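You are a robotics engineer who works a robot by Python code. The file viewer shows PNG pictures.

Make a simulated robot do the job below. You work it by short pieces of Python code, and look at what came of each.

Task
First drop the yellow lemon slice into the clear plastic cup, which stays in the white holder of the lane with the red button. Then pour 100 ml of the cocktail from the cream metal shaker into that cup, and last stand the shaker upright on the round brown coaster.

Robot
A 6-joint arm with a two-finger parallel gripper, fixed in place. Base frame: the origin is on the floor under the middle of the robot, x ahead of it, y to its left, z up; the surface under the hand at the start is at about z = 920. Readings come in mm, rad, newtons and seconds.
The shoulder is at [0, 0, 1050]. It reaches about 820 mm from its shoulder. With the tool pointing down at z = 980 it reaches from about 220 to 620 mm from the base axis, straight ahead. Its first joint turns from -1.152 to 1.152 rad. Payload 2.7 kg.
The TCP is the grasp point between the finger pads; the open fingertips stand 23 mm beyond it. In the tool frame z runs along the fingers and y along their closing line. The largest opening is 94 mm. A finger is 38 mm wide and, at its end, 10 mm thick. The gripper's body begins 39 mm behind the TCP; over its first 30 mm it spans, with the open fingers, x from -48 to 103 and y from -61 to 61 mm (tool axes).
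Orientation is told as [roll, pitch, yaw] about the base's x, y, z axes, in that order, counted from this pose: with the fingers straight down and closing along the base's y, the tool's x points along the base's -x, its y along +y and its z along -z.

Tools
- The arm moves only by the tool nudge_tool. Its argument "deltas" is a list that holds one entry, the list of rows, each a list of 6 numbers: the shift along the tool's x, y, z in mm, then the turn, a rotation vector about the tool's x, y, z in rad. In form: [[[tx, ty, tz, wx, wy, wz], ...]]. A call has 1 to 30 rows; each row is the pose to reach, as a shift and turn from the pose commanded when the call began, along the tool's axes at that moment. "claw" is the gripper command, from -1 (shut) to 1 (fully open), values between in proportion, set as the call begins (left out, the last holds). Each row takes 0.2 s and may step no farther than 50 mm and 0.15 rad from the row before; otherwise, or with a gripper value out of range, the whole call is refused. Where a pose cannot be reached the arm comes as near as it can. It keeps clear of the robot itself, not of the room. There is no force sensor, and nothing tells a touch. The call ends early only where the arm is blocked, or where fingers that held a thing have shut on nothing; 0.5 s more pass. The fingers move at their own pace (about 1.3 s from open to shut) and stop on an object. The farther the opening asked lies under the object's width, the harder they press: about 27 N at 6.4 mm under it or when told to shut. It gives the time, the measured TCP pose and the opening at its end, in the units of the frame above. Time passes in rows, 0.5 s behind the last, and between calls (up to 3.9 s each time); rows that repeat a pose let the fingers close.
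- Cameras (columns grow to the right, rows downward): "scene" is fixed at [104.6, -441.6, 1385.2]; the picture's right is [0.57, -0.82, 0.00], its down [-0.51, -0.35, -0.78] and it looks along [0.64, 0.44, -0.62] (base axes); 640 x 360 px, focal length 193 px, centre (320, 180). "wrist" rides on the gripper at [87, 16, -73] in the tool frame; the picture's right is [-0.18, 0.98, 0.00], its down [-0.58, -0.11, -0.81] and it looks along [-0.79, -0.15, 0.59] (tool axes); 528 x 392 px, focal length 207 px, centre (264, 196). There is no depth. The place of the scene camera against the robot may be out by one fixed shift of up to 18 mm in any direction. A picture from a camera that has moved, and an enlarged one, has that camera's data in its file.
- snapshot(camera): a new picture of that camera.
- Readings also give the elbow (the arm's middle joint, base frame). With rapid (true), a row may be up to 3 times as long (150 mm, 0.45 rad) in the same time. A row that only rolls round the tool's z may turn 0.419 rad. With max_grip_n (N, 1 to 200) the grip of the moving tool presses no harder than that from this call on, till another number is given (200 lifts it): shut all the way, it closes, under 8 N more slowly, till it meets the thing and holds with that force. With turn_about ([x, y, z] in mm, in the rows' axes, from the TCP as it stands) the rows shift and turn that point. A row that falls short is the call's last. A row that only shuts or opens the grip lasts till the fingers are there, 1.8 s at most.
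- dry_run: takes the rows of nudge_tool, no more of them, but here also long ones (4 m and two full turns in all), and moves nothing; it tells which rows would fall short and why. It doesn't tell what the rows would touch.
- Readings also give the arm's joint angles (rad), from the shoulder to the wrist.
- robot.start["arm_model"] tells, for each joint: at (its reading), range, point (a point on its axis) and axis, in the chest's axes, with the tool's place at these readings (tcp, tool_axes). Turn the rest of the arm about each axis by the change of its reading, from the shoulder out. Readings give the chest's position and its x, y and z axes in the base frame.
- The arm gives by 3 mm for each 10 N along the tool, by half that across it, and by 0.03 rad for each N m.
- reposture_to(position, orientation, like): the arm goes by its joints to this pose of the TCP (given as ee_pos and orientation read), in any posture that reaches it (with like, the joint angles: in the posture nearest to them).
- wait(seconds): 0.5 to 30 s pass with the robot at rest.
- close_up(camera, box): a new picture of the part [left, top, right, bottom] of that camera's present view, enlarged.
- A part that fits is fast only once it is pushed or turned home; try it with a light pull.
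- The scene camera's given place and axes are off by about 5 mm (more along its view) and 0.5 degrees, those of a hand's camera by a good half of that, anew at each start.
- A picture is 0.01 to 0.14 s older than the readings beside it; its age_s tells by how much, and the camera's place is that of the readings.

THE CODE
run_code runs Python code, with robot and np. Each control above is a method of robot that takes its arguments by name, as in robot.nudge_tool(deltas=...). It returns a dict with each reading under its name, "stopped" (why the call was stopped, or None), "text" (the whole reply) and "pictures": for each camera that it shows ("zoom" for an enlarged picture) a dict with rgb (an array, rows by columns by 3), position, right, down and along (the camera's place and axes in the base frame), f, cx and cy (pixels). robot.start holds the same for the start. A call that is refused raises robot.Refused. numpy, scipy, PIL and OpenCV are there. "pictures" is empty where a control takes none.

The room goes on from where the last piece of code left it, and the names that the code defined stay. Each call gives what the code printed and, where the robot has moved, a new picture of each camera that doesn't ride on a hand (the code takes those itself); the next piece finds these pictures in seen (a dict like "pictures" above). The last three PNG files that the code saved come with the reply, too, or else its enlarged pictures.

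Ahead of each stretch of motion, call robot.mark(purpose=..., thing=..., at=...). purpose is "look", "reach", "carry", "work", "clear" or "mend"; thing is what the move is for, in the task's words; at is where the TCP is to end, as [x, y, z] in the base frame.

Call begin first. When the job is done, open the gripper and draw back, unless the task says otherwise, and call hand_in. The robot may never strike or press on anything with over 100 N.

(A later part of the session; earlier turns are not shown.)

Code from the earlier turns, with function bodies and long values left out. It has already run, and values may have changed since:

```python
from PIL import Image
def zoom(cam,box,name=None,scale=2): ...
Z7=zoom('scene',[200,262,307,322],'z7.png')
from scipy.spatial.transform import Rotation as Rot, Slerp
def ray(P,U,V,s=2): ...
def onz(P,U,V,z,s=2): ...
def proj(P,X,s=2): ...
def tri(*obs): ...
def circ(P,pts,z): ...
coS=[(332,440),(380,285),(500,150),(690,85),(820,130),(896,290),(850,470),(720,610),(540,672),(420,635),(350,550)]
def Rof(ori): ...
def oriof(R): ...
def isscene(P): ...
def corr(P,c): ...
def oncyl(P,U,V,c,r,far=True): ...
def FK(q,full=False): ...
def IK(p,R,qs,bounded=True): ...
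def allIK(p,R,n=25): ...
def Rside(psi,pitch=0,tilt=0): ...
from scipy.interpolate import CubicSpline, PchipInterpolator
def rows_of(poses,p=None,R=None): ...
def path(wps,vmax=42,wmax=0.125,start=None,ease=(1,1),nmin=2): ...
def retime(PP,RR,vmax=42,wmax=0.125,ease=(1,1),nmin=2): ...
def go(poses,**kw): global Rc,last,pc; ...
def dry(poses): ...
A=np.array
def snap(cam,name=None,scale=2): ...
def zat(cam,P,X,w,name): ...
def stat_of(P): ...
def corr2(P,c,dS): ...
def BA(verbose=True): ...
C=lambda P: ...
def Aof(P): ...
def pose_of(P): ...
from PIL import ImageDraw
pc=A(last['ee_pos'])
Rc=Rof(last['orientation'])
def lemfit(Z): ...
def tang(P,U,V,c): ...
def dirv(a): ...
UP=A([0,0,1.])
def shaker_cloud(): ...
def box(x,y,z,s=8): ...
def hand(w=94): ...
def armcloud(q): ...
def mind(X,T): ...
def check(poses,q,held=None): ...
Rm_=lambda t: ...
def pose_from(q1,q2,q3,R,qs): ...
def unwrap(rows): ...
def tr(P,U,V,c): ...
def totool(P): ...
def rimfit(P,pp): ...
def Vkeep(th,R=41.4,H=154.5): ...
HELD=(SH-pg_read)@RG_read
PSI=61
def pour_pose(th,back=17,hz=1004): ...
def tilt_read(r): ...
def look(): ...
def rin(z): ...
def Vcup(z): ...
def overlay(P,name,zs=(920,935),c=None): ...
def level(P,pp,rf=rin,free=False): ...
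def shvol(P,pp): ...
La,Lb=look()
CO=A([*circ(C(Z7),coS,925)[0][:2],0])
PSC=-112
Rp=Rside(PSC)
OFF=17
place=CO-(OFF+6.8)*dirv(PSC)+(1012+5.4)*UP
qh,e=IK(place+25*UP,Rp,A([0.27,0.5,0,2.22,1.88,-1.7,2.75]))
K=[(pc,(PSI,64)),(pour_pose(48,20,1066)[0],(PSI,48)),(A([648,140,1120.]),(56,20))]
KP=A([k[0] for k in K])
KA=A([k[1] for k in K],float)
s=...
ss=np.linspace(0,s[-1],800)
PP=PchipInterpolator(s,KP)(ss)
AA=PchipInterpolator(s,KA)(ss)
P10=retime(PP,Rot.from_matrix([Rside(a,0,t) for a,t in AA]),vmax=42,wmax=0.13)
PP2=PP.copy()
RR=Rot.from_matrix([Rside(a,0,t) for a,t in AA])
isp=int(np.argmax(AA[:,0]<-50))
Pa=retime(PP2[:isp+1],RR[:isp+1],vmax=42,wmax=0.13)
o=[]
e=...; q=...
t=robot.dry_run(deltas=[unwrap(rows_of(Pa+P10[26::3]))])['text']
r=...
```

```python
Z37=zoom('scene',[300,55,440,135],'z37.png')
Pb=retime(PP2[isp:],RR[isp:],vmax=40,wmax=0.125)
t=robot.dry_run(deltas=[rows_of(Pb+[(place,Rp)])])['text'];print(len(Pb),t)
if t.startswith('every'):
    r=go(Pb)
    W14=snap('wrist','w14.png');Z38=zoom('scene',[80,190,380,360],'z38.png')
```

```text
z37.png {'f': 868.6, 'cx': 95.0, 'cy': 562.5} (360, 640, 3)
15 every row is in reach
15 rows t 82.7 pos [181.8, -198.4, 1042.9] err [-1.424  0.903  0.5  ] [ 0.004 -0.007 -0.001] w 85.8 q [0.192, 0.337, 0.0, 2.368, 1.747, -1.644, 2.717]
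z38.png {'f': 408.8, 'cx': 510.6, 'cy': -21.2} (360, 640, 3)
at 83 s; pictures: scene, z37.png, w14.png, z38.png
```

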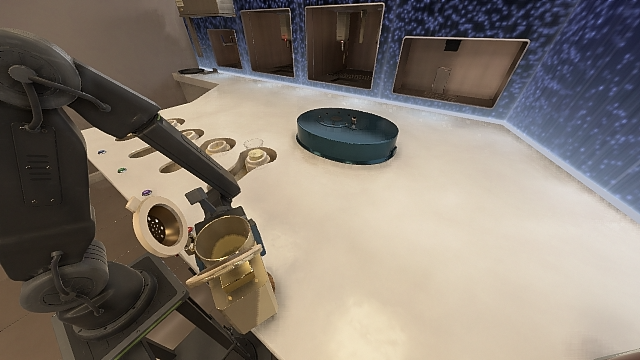

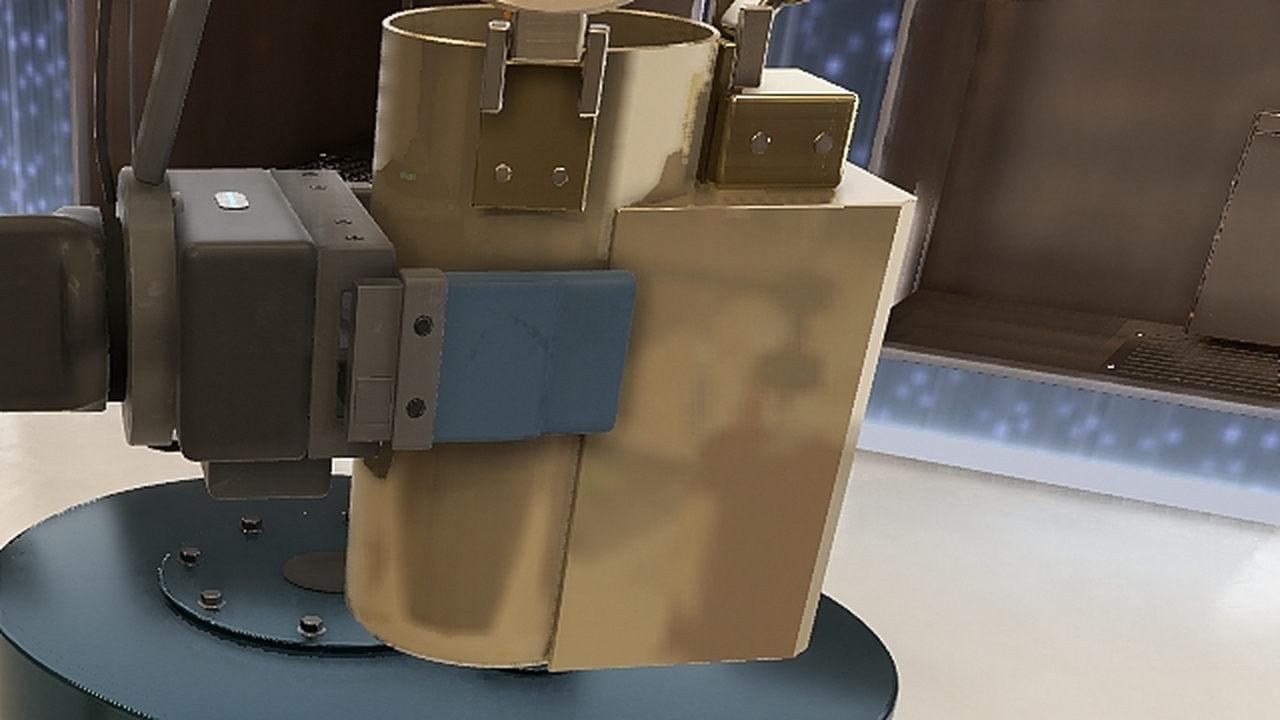

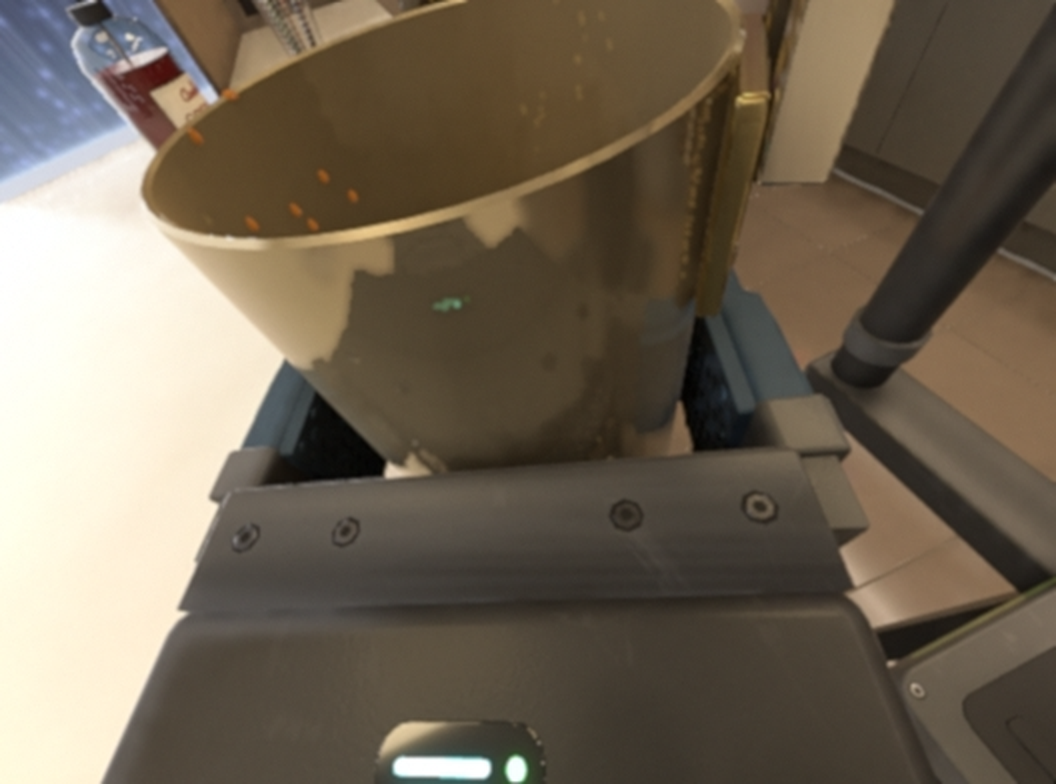

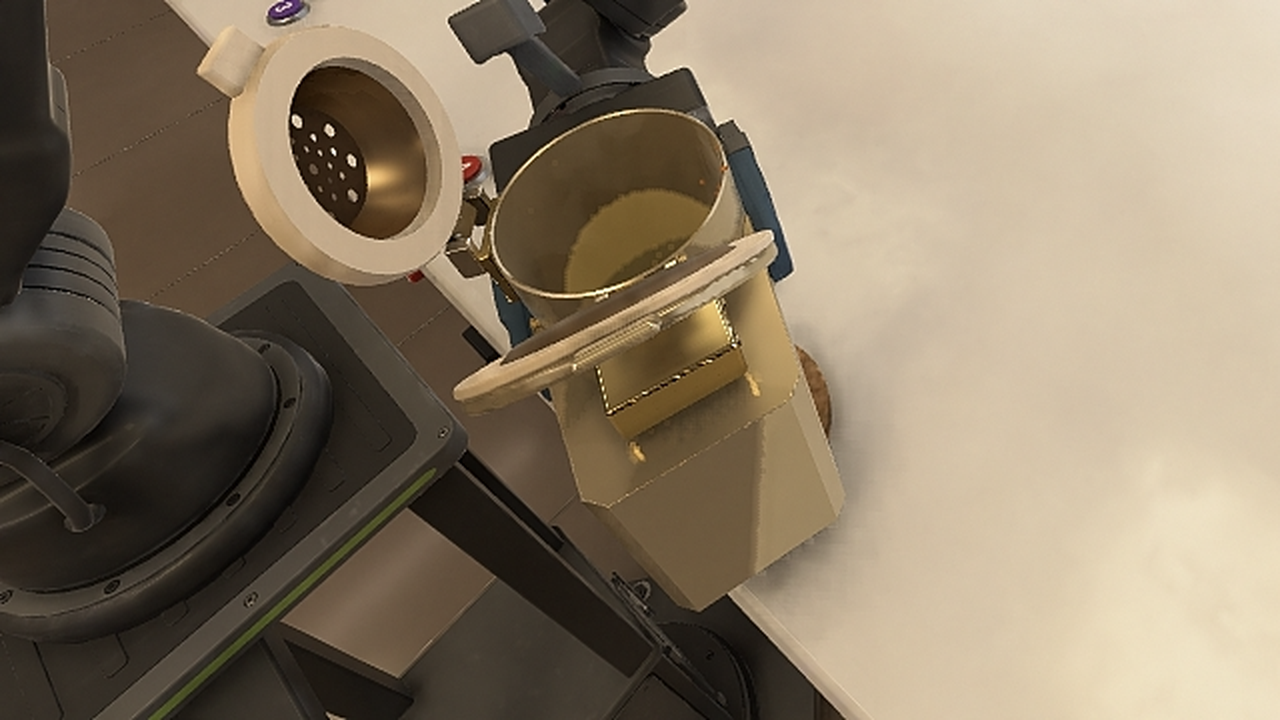

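```python
rc=circ(C(Z38),[(490,225),(520,168),(580,124),(650,109),(705,124),(728,170),(710,220),(670,263),(560,297),(510,277)],1109);print(rc,rc[0][:2]-CO[:2])
a,b=onz(C(Z38),697,610,951.5),onz(C(Z38),838,520,951.5);m=(a+b)/2-CO;print(a,b,m@dirv(PSC),m@dirv(PSC+90))
im=Image.open('z38.png');d=ImageDraw.Draw(im)
d.line([tuple(x) for x in proj(C(Z38),[CO+50*dirv(a)+925*UP for a in range(0,361,5)])],fill='red')
X=HELD@Rof(last['orientation']).T+A(last['ee_pos']);X=X[X[:,2]<X[:,2].min()+3];print(X[:,2].min(),X[:,2].max())
for x in proj(C(Z38),X): d.ellipse([x[0]-1,x[1]-1,x[0]+1,x[1]+1],fill='blue')
im.save('z38o.png')
```

```text
(array([ 180.951, -203.926,   43.473]), np.float64(0.9115541862066934)) [ 6.642 17.443]
[ 114.796 -278.329  951.5  ] [ 172.363 -304.143  951.5  ] 76.2902423431961 -2.3191401182643343
950.6621309728039 951.79215797712
at 83 s; pictures: z38o.png
```

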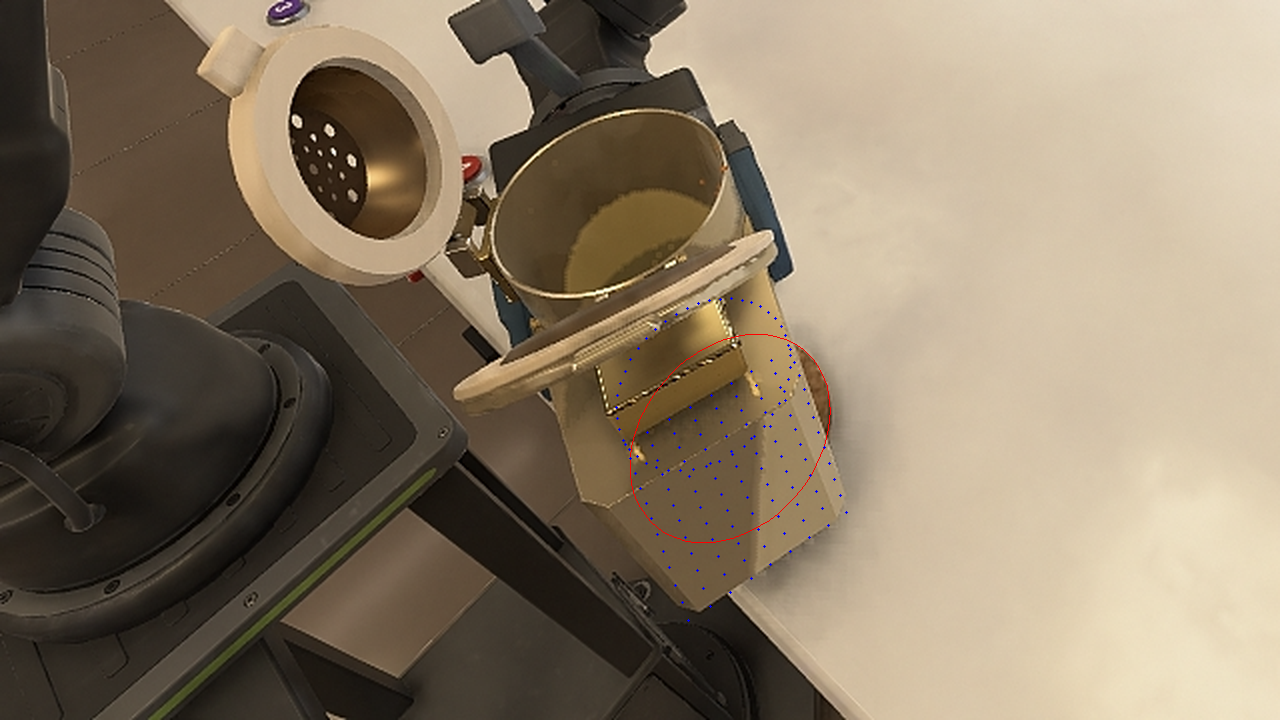

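```python
tg=place+A([0.8,-1.2,0]);tg[2]=1015.0
robot.mark(purpose='carry',thing='cream metal shaker',at=list(map(float,tg)))
p_=pc.copy()
r=go([(p_+(tg-p_)*k,Rp) for k in (0.2,0.48,0.72,0.87,0.95,1)])
W15=snap('wrist','w15.png');Z39=zoom('scene',[150,230,340,337],'z39.png');print(pose_of(W15)[0])
```

```text
6 rows t 84.0 pos [184.2, -201.3, 1017.2] err [ 0.176 -0.797  2.2  ] [-0.005  0.002  0.   ] w 85.8 q [0.195, 0.456, 0.0, 2.354, 1.747, -1.637, 2.815]
z39.png {'f': 649.4, 'cx': 572.3, 'cy': -168.2} (360, 640, 3)
[ 184.934 -199.171 1017.143]
at 84 s; pictures: scene, w15.png, z39.png
```

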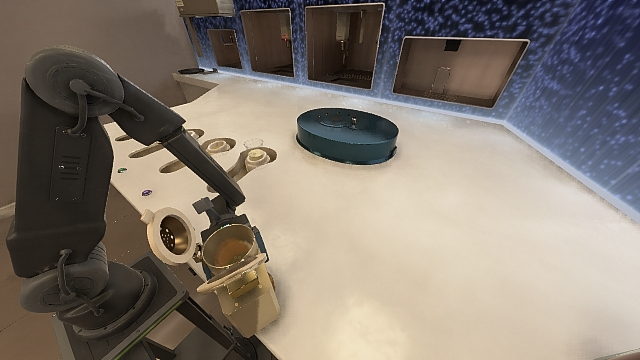

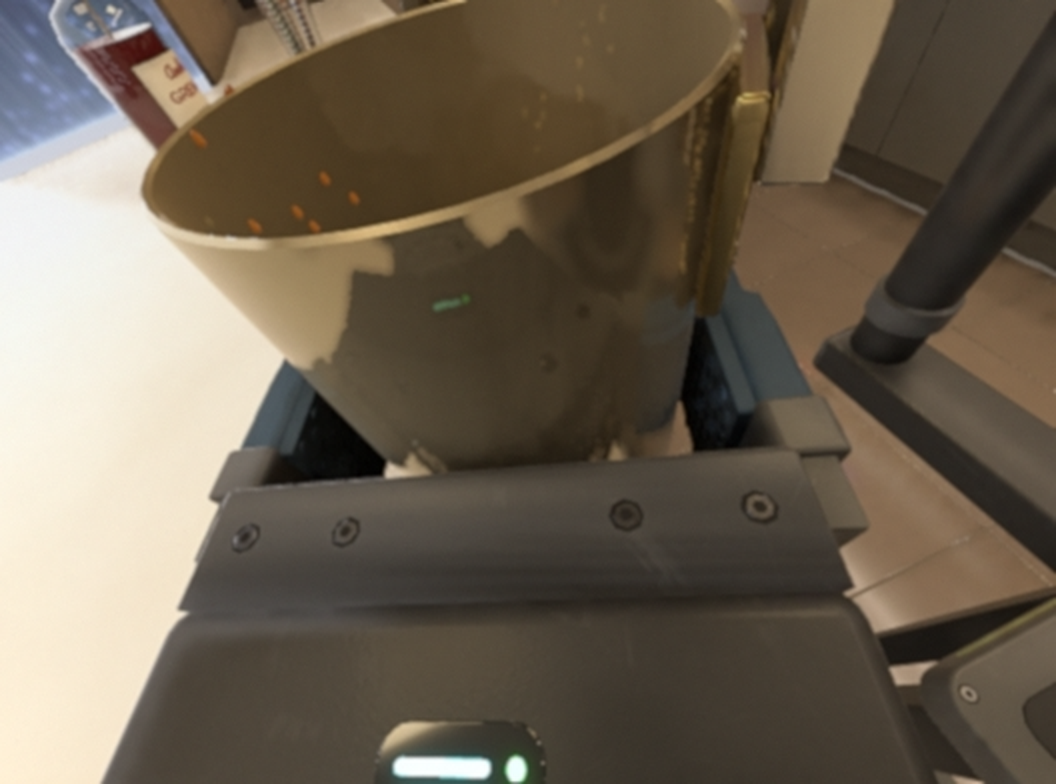

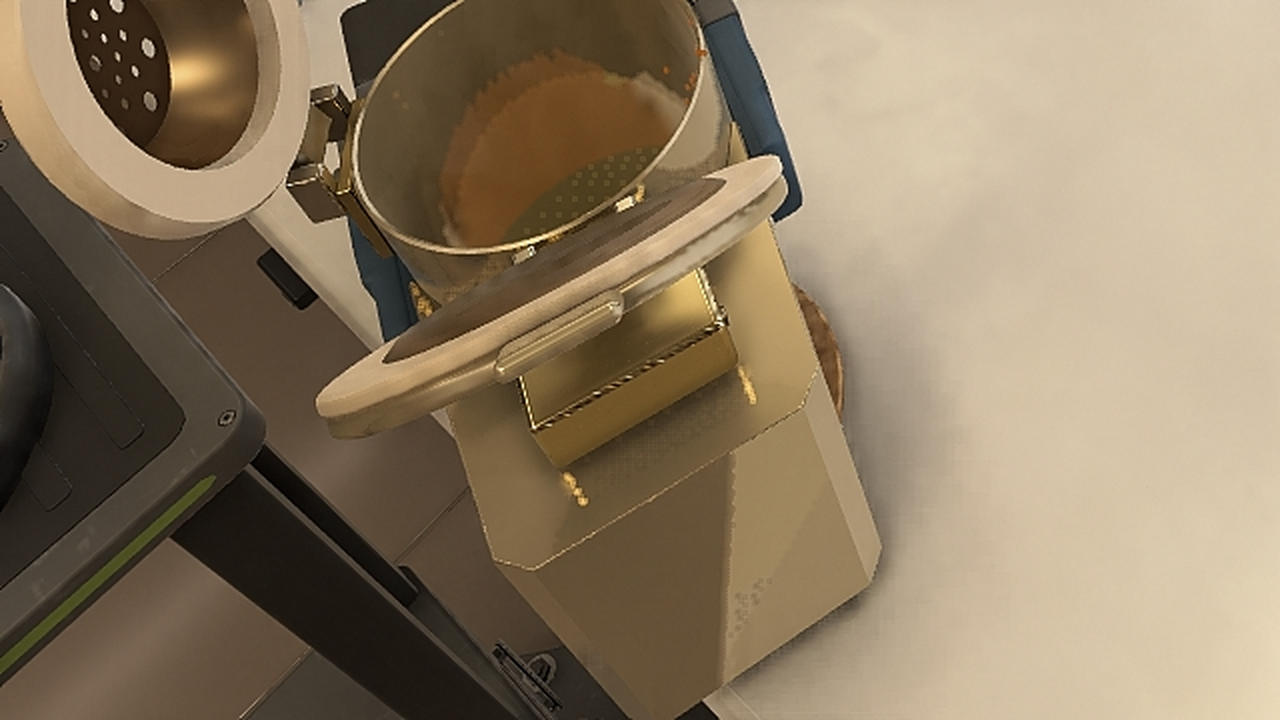

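```python
end=pc-125*dirv(PSC)+45*UP
robot.mark(purpose='clear',thing='cream metal shaker',at=list(map(float,end)))
r=go([(pc,Rc)],claw=1)
W16=snap('wrist','w16.png');Z40=zoom('scene',[150,230,340,337],'z40.png')
P11=path([(pc-40*dirv(PSC),Rp),(pc-75*dirv(PSC)+6*UP,Rp),(end,Rp)],vmax=28);dry(P11)
```

```text
1 rows t 84.6 pos [184.6, -200.3, 1013.7] err [ 0.576  0.203 -1.3  ] [ 0.     0.003 -0.001] w 94.2 q [0.195, 0.464, 0.0, 2.353, 1.749, -1.632, 2.819]
z40.png {'f': 649.4, 'cx': 572.3, 'cy': -168.2} (360, 640, 3)
every row is in reach
at 85 s; pictures: scene, w16.png, z40.png
```

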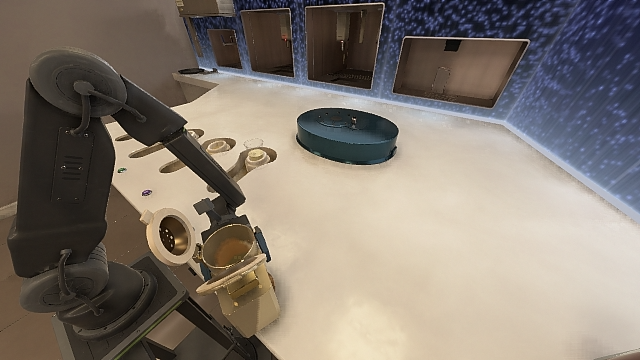

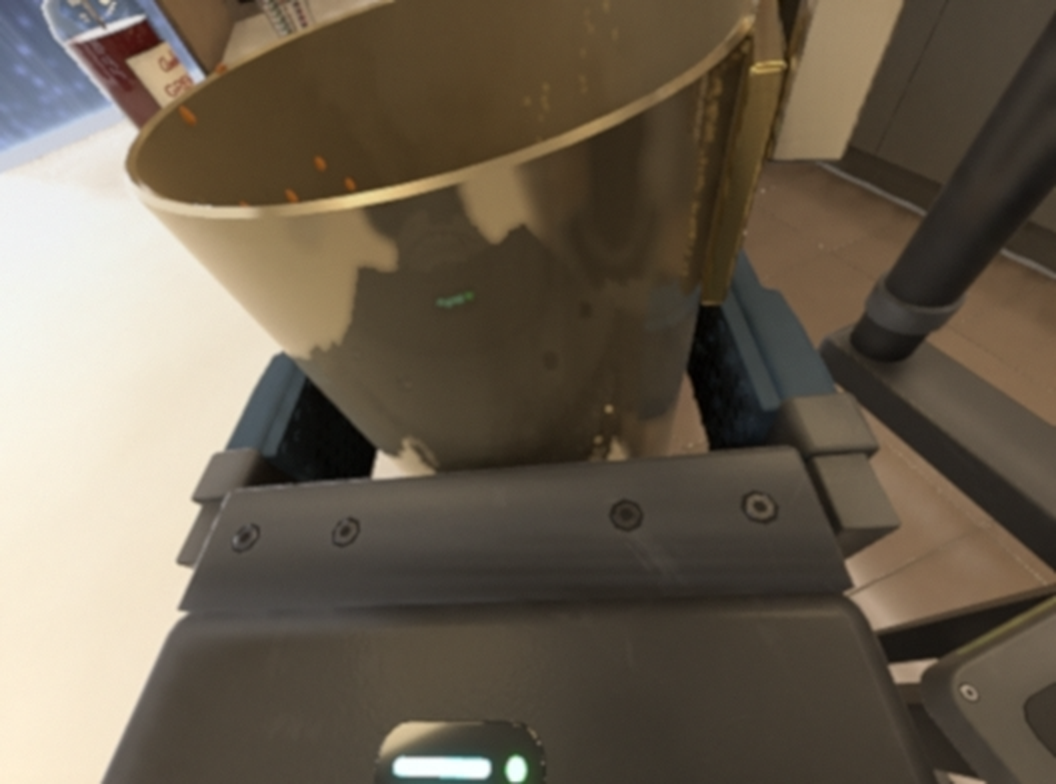

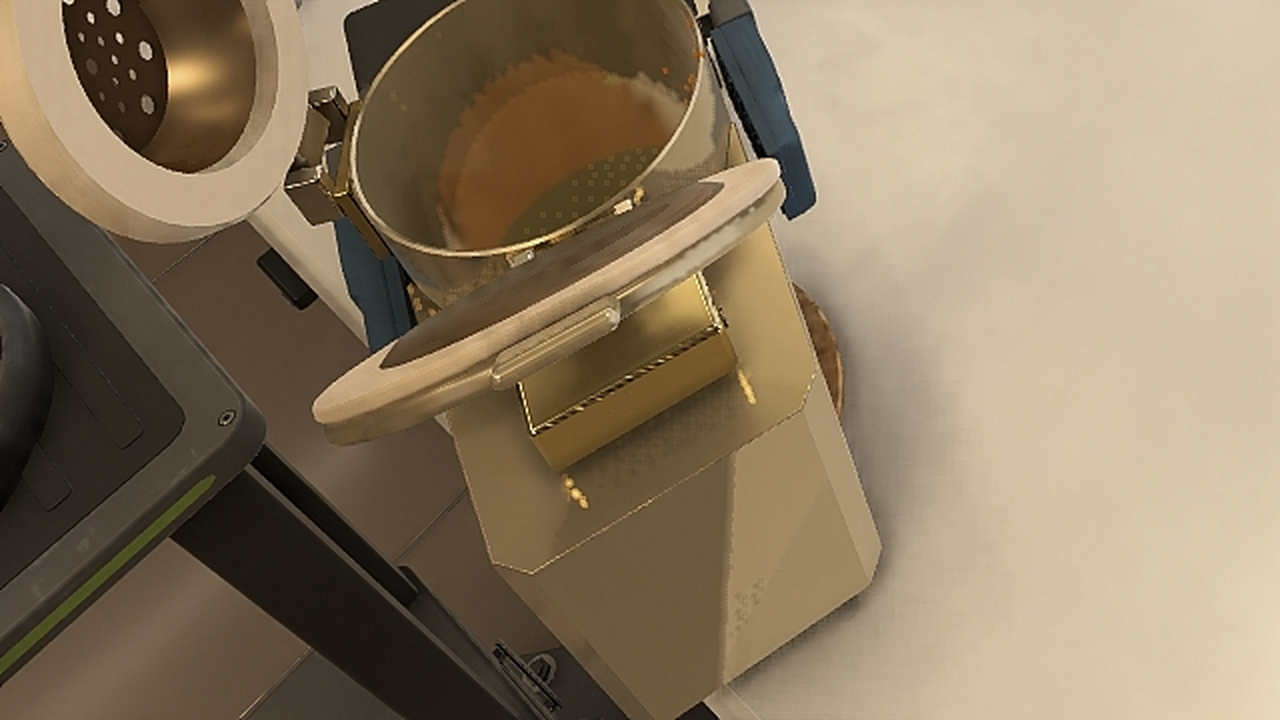

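```python
r=go(P11)
W17=snap('wrist','w17.png');Z41=zoom('scene',[150,230,340,337],'z41.png')
La=zoom('scene',[230,135,290,169]);overlay(La,'a.png',(936.7,));print(Vcup(936.7),Vcup(936.7)-np.pi*24**2*5.4/1000)
```

```text
8 rows t 86.6 pos [231.6, -85.2, 1060.5] err [ 0.75  -0.595  0.5  ] [0.001 0.004 0.001] w 94.2 q [-0.175, 0.375, 0.0, 2.197, 2.054, -1.861, 2.639]
z41.png {'f': 649.4, 'cx': 572.3, 'cy': -168.2} (360, 640, 3)
None {'f': 2043.8, 'cx': 955.3, 'cy': 476.5} (360, 640, 3)
109.36102568798162 99.58941589825594
at 87 s; pictures: scene, w17.png, z41.png, a.png
```

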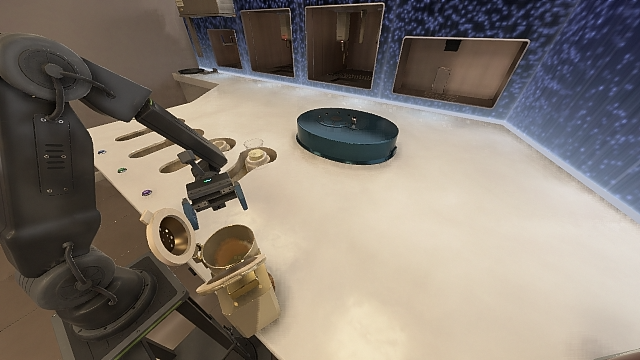

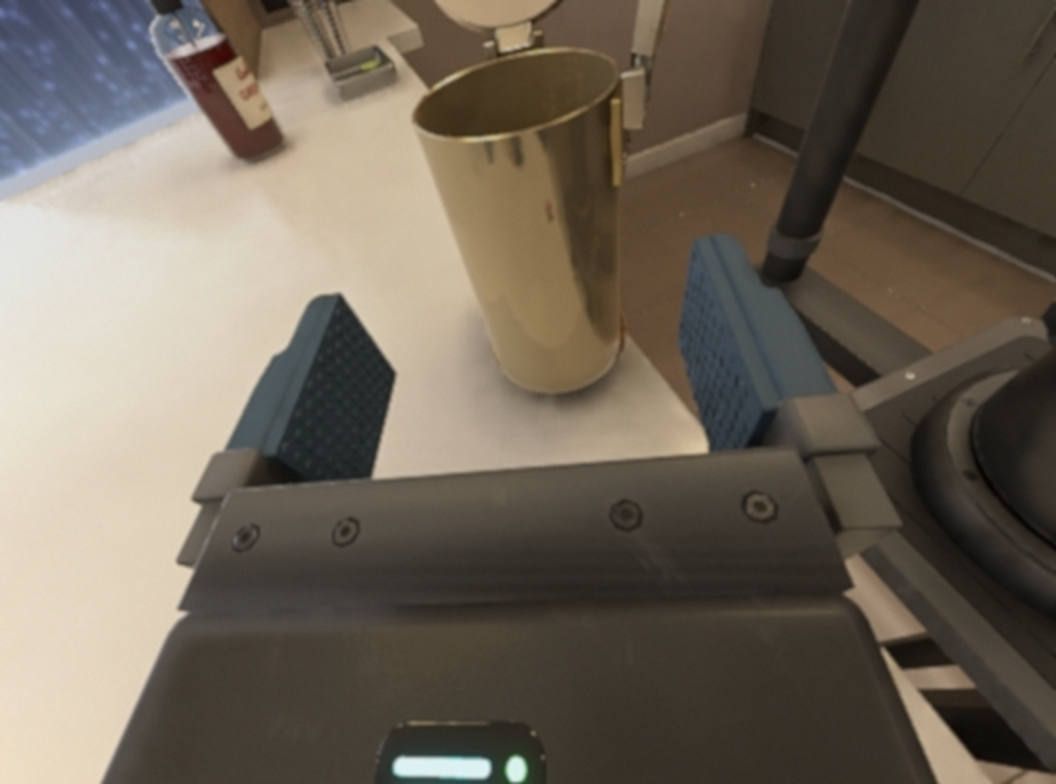

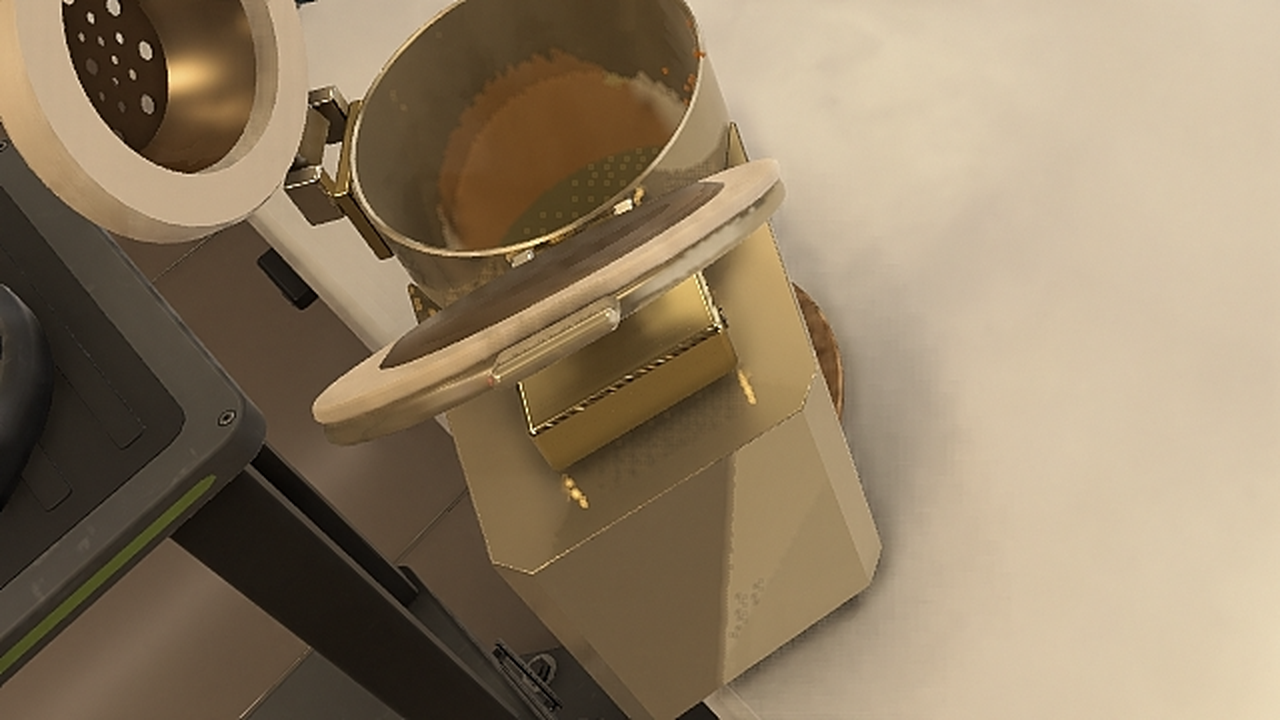

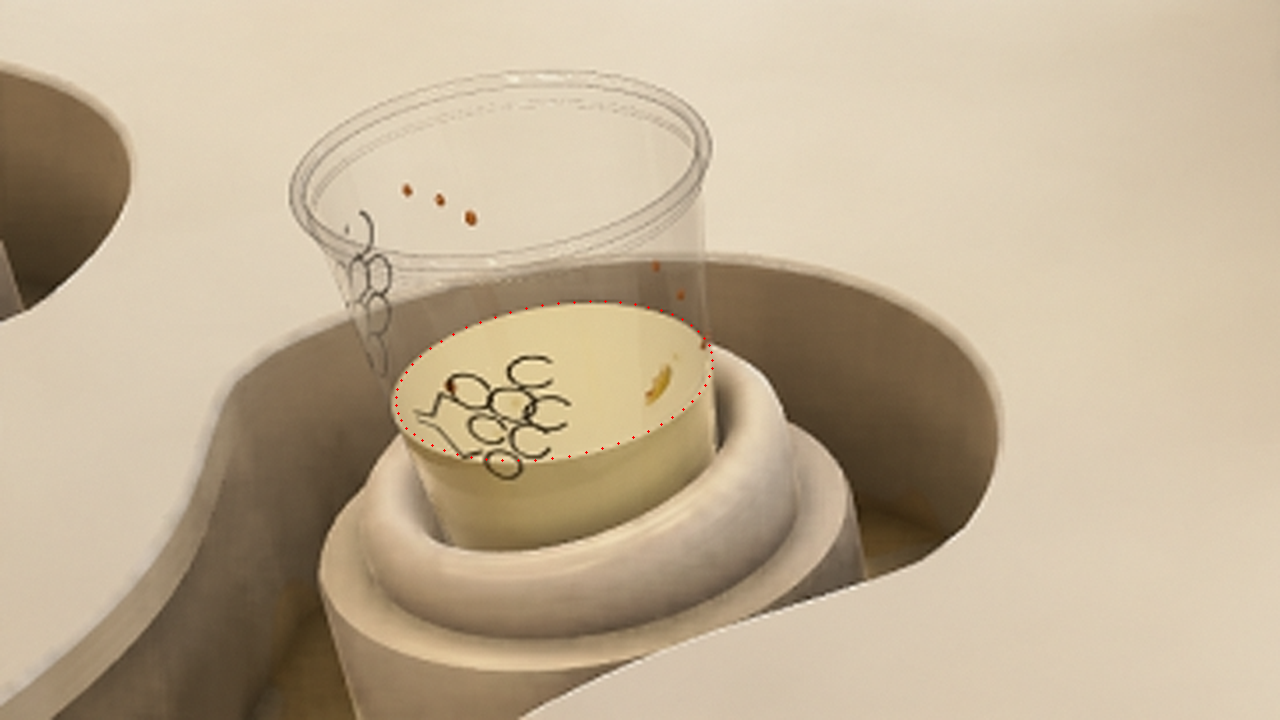

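Request:
hand_in()

```text
Handed in.
```

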